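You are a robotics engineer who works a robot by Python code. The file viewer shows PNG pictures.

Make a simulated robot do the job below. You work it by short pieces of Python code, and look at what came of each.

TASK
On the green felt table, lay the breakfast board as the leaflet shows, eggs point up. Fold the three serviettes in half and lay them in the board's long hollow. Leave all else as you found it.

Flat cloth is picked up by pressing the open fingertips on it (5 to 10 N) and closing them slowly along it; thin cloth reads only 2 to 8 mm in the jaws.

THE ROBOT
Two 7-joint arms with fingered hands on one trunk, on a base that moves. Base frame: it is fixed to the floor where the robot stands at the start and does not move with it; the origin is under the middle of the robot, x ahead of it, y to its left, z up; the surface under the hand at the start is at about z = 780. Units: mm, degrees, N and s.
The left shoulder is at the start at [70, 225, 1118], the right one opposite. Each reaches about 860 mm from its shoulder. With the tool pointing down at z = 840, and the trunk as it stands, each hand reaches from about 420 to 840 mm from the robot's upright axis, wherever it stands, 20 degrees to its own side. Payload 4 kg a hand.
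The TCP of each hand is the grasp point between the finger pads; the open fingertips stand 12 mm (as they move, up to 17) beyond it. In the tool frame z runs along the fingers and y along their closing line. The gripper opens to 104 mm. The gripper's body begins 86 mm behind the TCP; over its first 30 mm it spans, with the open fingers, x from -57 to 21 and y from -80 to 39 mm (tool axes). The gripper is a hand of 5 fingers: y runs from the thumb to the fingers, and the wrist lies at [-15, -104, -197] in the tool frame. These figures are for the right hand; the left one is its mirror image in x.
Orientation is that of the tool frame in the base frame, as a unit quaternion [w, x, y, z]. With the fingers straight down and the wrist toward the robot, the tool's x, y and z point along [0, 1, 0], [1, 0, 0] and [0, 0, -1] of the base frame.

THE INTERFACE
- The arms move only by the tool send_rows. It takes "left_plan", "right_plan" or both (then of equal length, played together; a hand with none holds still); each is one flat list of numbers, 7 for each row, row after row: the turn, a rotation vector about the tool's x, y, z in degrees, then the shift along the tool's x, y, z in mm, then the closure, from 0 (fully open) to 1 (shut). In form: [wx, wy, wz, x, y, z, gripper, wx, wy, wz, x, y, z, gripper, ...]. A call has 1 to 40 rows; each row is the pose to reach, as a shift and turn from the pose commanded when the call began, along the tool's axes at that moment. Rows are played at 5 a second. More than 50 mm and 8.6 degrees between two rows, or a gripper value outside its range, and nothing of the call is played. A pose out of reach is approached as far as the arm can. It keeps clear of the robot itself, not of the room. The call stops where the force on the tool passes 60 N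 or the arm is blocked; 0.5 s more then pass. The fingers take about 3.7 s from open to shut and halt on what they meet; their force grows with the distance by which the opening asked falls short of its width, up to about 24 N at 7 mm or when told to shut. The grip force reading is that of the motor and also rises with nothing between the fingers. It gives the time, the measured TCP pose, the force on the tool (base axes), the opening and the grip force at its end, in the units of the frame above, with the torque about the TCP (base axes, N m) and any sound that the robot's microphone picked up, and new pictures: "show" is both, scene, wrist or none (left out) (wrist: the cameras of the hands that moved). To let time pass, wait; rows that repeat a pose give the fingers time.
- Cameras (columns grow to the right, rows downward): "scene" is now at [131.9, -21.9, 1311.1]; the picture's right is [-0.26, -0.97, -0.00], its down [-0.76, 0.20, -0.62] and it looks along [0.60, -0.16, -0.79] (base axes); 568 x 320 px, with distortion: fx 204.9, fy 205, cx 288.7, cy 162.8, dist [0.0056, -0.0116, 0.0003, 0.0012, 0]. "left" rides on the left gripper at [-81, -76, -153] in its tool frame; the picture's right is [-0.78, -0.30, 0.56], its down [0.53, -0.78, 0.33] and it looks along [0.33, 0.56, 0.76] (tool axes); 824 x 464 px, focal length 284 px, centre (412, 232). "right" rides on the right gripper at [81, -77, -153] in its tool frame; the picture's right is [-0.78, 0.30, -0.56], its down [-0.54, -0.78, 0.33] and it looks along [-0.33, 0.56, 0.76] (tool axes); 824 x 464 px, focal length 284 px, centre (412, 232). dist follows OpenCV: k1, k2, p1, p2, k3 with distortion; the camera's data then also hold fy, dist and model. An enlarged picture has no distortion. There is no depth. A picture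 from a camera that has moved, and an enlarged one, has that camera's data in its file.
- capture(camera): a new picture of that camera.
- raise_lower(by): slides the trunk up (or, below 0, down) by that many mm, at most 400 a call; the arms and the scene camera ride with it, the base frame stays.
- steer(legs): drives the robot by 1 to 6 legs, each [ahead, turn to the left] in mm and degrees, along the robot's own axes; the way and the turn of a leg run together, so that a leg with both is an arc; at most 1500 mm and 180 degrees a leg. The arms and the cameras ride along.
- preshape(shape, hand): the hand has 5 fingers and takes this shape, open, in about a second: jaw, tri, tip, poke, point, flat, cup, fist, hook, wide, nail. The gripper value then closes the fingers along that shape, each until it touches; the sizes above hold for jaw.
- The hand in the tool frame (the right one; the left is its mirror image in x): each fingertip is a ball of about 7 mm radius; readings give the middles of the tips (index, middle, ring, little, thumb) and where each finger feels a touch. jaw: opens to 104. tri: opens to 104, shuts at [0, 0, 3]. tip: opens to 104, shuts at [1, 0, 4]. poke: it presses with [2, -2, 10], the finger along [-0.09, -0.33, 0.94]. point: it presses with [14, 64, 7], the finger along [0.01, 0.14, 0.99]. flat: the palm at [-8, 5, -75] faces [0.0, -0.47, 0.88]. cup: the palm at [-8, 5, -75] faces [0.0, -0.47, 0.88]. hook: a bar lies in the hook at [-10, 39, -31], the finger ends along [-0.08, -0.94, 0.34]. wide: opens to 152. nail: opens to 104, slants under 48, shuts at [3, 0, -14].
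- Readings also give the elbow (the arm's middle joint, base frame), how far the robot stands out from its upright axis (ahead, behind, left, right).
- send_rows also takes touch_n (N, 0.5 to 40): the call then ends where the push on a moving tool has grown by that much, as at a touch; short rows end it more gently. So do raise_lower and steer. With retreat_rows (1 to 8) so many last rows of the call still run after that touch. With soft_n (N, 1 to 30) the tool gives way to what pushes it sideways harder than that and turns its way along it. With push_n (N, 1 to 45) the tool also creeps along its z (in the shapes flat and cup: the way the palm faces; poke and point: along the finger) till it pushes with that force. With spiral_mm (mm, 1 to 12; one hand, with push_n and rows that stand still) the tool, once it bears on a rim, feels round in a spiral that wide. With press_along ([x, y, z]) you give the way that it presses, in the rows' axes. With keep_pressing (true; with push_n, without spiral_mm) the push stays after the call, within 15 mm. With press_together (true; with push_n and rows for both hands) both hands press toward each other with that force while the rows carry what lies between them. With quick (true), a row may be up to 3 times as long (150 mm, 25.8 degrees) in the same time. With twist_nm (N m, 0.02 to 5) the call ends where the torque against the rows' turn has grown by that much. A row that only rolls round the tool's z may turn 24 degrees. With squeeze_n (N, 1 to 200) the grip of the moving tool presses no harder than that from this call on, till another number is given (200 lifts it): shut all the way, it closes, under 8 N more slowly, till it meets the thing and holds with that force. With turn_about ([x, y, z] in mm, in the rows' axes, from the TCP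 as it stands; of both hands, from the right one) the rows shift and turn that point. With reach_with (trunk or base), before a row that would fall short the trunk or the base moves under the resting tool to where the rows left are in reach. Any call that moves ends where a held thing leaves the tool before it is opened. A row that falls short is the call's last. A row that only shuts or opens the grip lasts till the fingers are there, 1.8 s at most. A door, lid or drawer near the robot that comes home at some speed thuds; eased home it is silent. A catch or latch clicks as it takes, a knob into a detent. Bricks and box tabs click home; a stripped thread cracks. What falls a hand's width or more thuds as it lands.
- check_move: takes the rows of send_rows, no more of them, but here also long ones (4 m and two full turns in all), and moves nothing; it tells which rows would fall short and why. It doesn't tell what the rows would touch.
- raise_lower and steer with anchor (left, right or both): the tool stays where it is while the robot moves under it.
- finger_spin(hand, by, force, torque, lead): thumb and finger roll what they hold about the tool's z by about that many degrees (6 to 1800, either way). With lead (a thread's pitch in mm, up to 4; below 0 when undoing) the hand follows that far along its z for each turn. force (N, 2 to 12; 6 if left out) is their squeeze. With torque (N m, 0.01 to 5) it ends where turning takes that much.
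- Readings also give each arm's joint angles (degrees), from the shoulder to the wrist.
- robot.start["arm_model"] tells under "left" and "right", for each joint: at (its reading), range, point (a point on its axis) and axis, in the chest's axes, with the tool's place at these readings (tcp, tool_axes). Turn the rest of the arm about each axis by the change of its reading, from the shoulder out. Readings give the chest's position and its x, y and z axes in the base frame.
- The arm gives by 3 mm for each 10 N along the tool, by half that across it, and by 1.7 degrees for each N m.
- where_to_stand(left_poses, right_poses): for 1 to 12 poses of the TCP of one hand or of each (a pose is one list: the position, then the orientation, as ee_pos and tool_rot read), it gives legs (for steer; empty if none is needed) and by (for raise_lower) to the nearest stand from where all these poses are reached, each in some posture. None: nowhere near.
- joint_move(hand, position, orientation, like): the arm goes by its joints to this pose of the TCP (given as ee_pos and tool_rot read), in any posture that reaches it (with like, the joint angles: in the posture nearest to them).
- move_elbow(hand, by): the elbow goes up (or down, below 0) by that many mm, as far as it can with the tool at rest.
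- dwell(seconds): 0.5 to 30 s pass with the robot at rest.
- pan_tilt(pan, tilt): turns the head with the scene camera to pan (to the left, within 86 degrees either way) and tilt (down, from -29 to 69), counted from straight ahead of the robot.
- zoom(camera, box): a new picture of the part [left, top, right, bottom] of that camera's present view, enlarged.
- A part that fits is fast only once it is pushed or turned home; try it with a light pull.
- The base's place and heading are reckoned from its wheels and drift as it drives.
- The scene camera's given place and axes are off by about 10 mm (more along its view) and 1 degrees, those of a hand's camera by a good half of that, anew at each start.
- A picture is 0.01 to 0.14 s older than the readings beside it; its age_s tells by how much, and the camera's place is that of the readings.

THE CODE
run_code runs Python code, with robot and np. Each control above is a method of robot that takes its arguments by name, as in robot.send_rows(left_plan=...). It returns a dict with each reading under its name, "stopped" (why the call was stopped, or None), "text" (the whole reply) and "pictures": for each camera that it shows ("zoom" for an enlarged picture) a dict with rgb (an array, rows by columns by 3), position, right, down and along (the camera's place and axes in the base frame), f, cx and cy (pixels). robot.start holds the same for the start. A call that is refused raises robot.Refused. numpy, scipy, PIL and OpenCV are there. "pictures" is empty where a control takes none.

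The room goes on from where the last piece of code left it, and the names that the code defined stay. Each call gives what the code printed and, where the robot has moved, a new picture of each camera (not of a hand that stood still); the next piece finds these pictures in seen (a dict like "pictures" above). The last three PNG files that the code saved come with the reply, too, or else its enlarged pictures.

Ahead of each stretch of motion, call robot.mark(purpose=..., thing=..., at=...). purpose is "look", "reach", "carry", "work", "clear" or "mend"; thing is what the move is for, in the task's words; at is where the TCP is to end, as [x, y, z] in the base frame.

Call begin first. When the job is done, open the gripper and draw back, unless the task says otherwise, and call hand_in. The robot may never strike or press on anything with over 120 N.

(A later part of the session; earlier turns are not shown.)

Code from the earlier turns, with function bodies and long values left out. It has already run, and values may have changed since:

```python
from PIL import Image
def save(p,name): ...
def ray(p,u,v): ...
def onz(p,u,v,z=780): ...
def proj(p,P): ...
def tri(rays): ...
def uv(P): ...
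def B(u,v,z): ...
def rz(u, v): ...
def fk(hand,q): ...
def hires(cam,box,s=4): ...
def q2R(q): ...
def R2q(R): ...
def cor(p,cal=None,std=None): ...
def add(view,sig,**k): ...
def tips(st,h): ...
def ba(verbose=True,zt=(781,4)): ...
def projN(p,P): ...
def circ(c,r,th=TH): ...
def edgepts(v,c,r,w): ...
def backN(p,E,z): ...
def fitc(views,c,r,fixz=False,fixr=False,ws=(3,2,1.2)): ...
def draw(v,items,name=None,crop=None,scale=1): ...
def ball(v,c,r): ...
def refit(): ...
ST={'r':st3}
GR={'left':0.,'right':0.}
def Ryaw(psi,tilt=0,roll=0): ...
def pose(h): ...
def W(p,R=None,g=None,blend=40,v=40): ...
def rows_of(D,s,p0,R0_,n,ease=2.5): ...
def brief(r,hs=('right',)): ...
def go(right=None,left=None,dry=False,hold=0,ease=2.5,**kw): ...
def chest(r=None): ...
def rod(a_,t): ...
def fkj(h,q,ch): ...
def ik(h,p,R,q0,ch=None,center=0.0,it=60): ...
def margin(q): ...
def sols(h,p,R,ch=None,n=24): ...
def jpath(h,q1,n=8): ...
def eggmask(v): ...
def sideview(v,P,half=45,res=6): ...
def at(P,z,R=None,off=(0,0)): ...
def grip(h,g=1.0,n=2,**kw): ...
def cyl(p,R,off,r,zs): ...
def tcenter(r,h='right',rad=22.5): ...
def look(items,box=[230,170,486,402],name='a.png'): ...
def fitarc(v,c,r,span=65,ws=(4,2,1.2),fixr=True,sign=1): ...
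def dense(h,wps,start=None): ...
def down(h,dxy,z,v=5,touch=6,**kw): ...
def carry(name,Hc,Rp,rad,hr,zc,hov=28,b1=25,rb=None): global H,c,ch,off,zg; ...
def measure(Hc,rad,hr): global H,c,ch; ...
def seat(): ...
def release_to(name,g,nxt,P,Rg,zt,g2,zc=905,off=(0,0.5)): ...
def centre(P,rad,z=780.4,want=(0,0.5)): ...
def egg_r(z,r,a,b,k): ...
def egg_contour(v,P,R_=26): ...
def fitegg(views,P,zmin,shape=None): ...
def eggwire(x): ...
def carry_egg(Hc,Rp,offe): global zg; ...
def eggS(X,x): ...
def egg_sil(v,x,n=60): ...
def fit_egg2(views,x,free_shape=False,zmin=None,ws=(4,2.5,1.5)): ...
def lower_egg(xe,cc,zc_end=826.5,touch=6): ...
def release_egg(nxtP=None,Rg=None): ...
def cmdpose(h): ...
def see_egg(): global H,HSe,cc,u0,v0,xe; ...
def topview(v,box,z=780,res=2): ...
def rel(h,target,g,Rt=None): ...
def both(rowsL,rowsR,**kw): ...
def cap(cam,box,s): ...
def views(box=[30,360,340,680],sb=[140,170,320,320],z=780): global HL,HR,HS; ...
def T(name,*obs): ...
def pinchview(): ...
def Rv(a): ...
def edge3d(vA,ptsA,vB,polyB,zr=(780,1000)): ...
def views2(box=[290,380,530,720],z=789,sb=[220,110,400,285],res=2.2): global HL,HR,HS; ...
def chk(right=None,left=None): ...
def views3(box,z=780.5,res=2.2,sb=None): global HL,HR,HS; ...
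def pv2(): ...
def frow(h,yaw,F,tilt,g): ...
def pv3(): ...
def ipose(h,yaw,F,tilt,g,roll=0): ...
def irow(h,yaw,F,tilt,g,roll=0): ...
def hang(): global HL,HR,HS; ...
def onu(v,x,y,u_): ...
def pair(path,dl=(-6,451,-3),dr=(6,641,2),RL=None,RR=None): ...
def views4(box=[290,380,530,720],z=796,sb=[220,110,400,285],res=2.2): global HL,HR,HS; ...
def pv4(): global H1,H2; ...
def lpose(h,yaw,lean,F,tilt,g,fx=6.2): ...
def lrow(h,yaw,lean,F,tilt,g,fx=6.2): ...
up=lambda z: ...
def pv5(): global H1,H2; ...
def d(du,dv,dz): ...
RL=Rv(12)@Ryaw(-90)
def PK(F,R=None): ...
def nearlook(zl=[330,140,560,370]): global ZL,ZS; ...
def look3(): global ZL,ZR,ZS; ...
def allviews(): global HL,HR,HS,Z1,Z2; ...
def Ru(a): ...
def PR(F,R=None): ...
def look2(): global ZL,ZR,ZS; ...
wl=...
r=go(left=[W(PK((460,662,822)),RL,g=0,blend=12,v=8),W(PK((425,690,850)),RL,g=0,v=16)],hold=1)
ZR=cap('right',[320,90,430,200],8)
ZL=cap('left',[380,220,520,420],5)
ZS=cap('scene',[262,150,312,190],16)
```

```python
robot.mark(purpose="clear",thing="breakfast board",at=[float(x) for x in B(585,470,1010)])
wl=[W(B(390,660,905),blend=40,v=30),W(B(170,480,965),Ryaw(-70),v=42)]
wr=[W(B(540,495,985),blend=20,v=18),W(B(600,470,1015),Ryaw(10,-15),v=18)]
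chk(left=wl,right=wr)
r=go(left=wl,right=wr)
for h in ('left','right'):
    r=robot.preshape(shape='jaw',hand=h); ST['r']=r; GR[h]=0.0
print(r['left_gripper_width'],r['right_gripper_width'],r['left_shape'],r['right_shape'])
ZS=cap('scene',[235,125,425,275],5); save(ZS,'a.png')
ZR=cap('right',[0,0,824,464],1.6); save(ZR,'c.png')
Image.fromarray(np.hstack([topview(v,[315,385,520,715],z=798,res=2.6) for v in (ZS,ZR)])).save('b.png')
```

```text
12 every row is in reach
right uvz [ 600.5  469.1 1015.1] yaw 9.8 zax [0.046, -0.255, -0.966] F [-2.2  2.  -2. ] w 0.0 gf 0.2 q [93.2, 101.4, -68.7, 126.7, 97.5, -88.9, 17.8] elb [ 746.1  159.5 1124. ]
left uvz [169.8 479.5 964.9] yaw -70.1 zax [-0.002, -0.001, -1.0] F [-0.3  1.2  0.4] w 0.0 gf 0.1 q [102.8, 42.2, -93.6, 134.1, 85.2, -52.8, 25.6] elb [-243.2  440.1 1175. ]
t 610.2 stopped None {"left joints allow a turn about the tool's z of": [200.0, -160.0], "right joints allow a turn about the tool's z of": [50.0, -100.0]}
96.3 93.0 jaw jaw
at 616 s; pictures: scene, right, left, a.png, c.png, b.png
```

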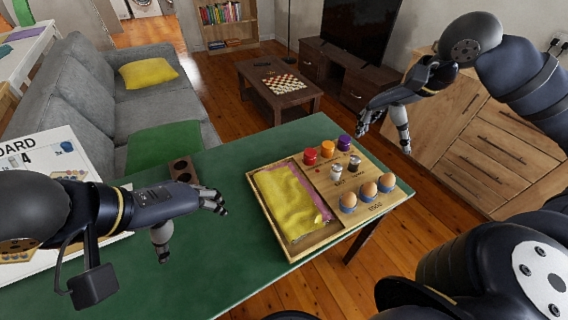

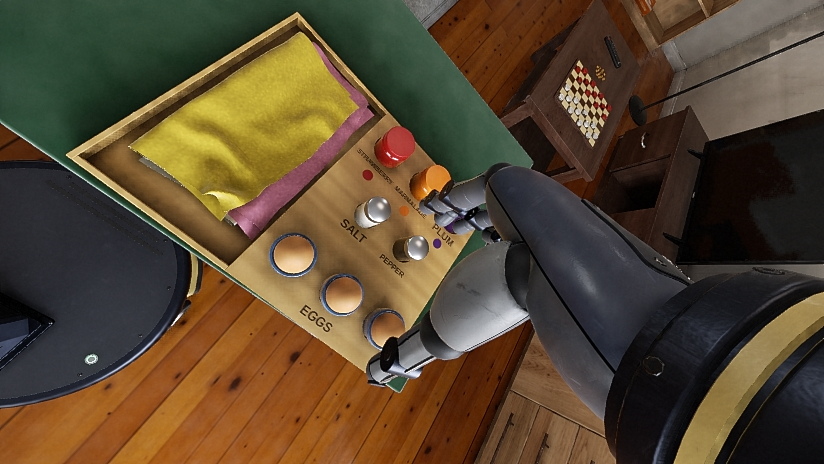

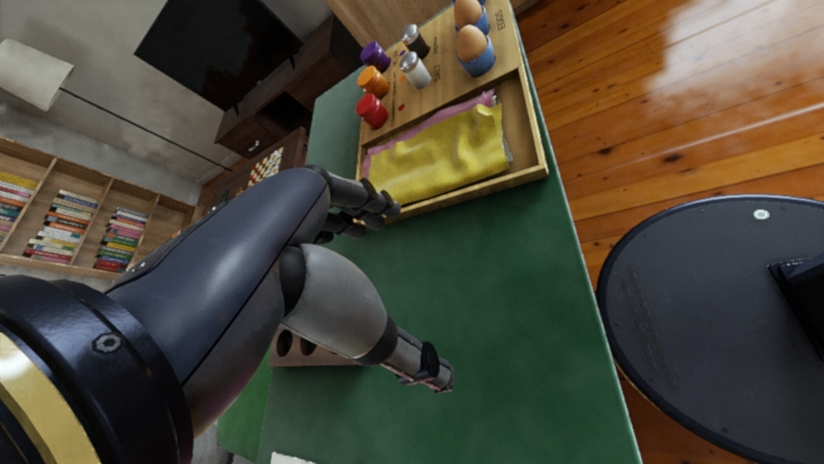

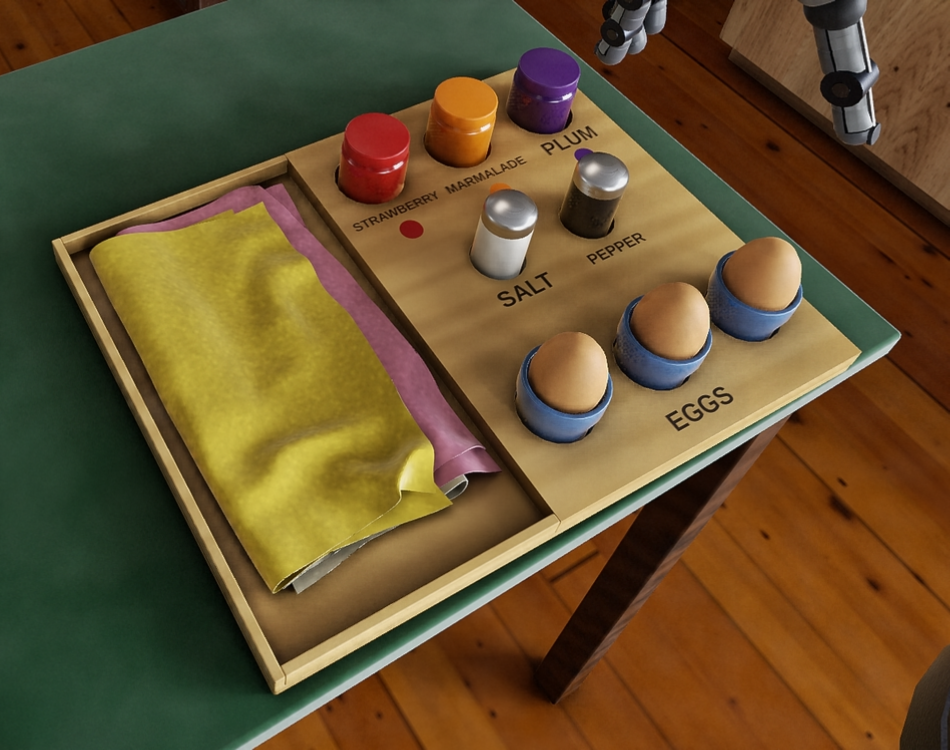

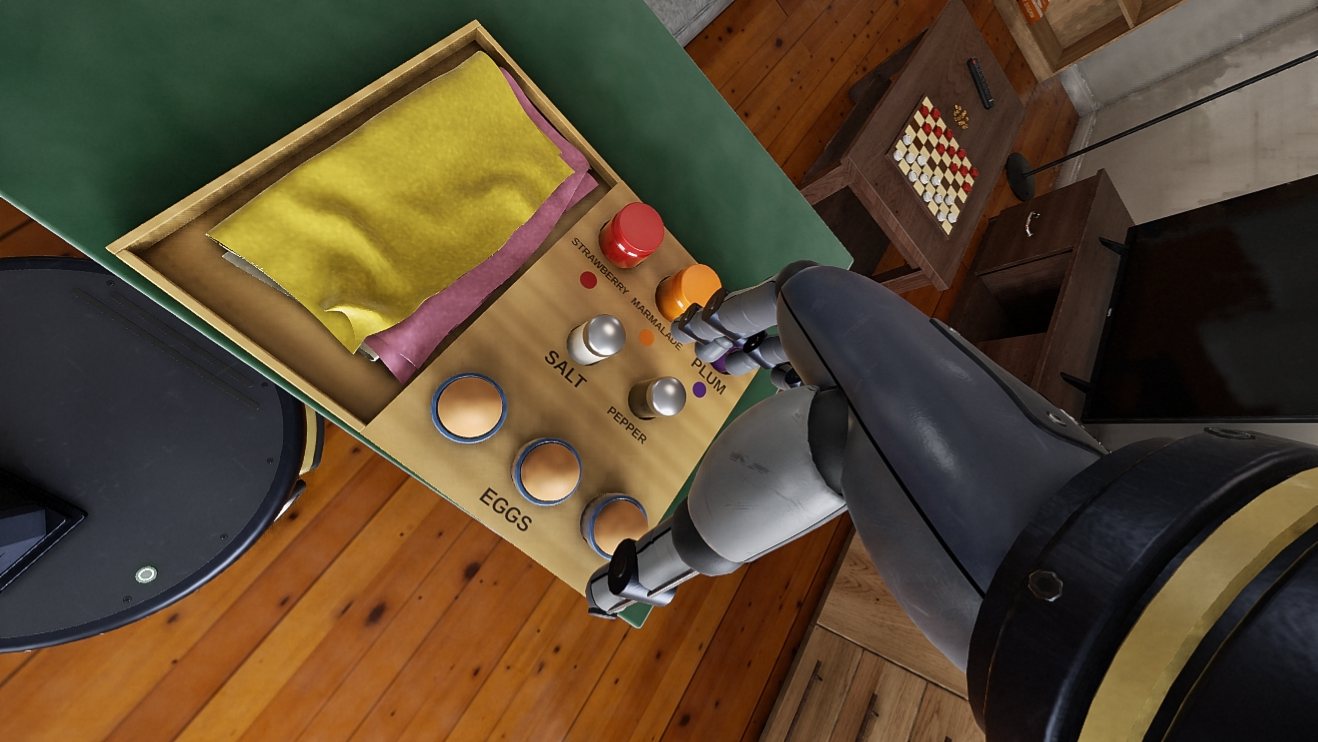

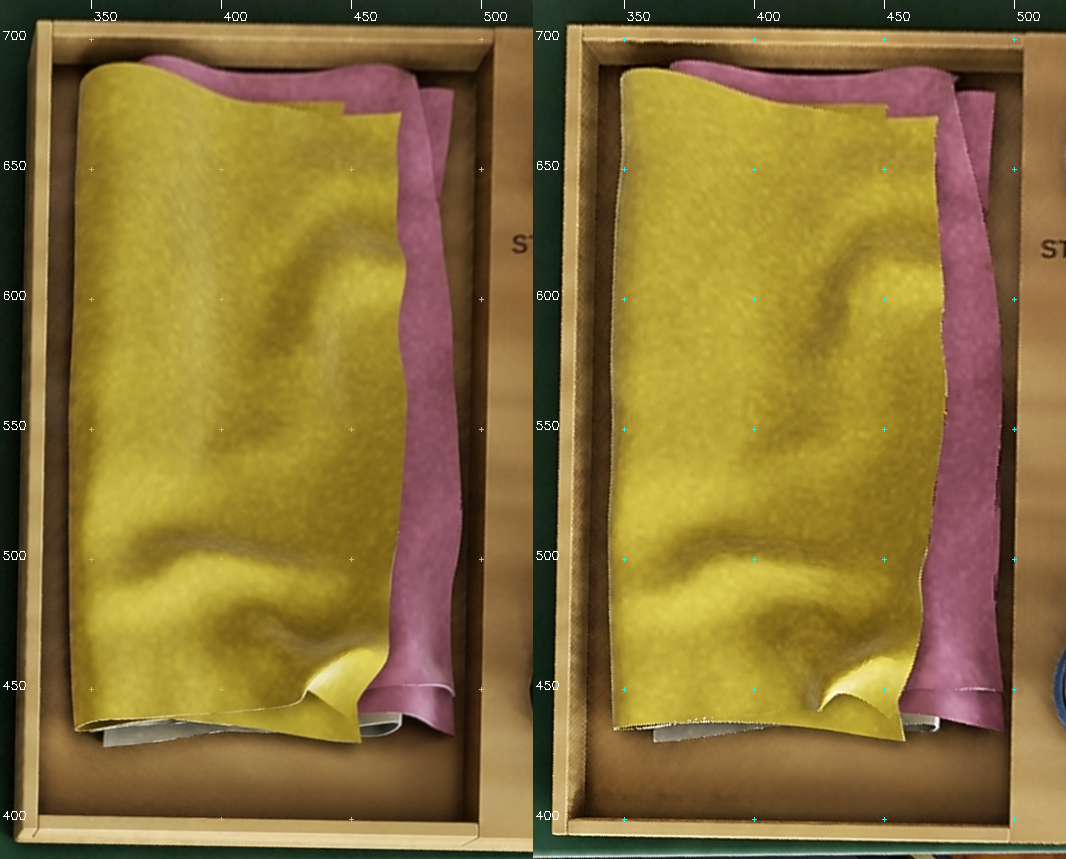

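```python
T('red lid',(ZS,379,134),(ZR,638,227))
T('orange lid',(ZS,464,97),(ZR,697,287))
T('salt top',(ZS,511,209),(ZR,606,334))
T('pepper top',(ZS,603,171),(ZR,666,396))
T('yellow hump',(ZS,401,490),(ZR,324,308))
Z1=cap('left',[340,0,540,150],5); save(Z1,'a.png')
Z2=cap('scene',[295,128,405,222],9); save(Z2,'b.png')
Z3=cap('scene',[0,110,220,300],4); save(Z3,'c.png')
```

```text
red lid [543.2 645.8 849.2] [1.5 1.5]
orange lid [616.2 649.  847.5] [2.3 2.3]
salt top [580.5 554.  847.9] [0.3 0.3]
pepper top [650.6 548.9 851.6] [0.9 0.9]
yellow hump [427.6 442.8 814.3] [0.9 0.9]
at 624 s; pictures: a.png, b.png, c.png
```

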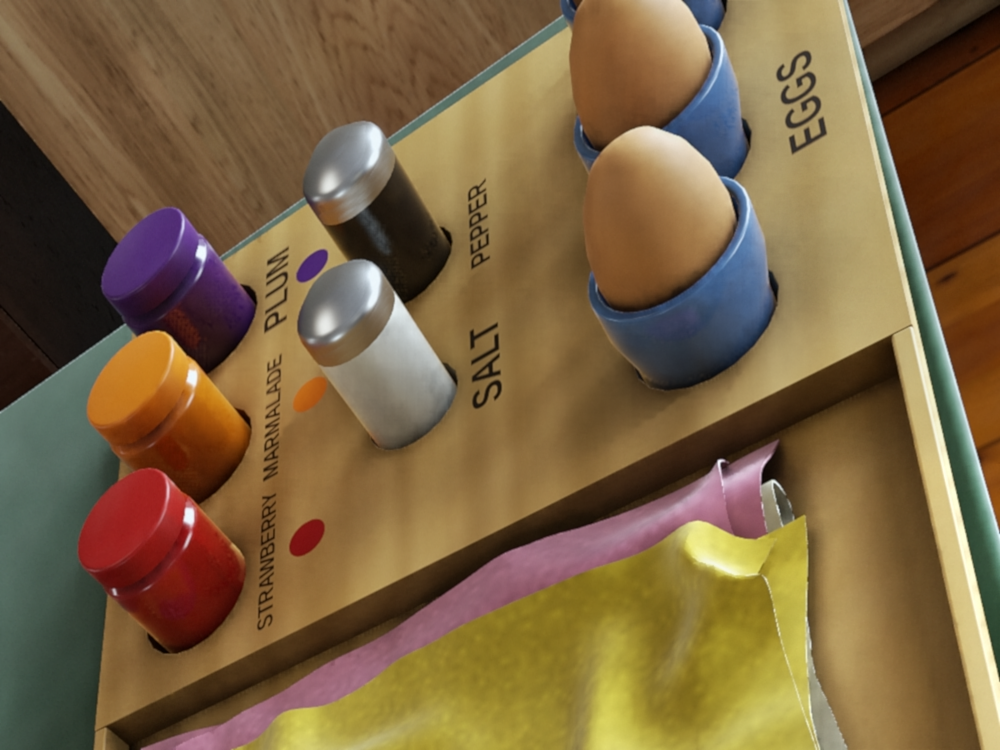

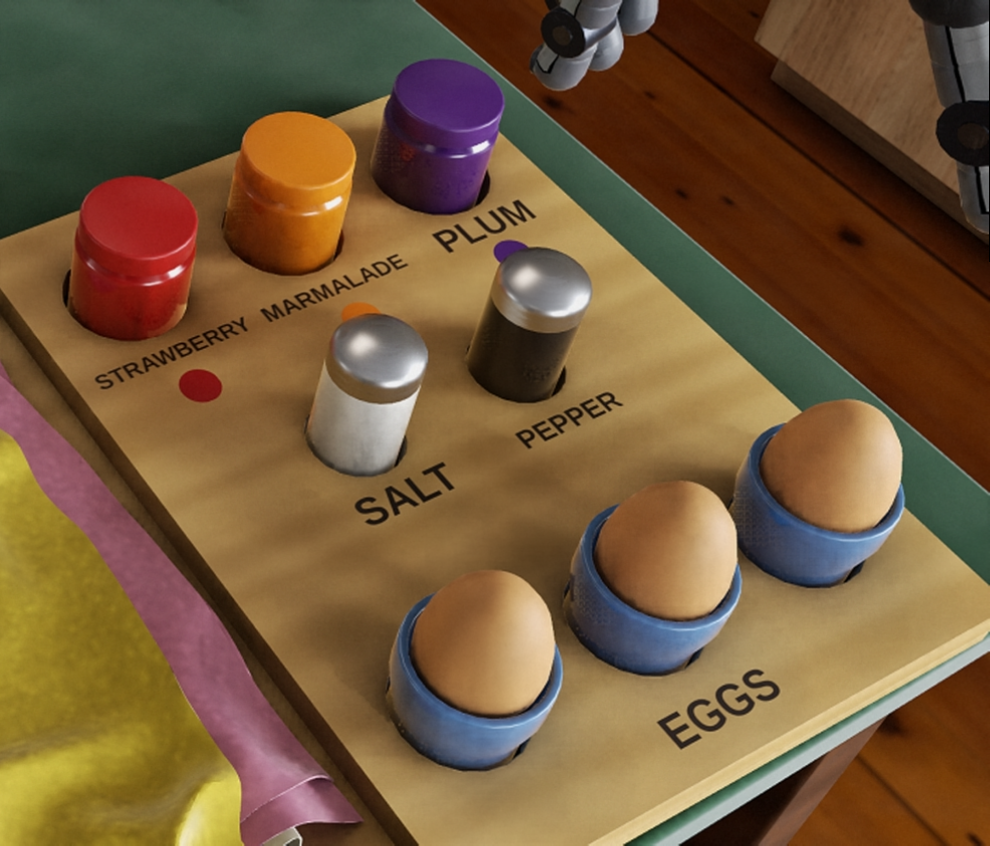

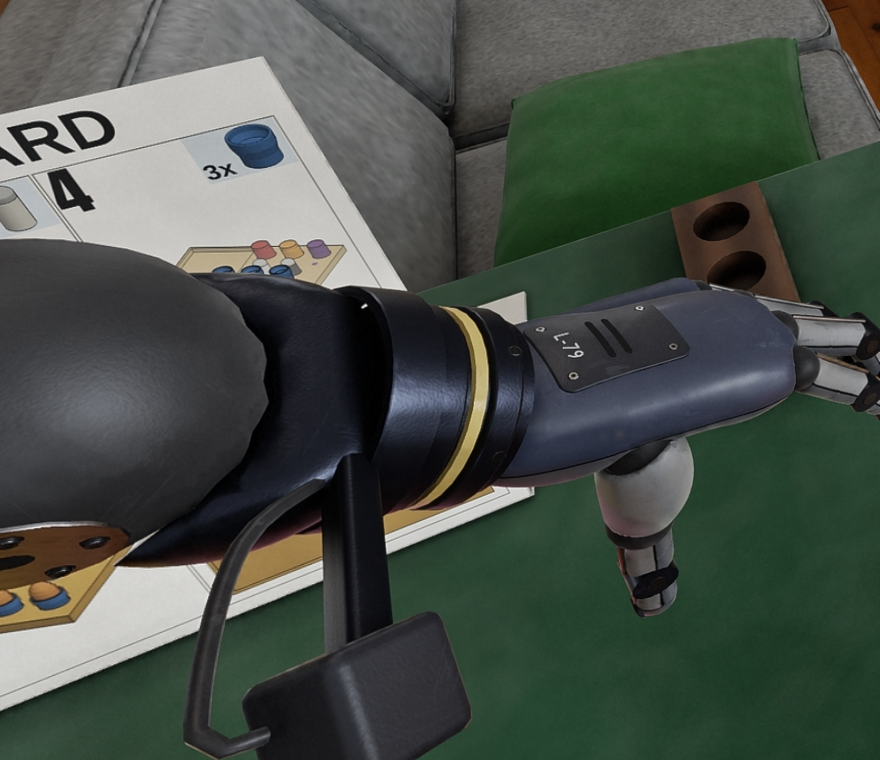

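Request:
hand_in()

```text
Handed in.
```

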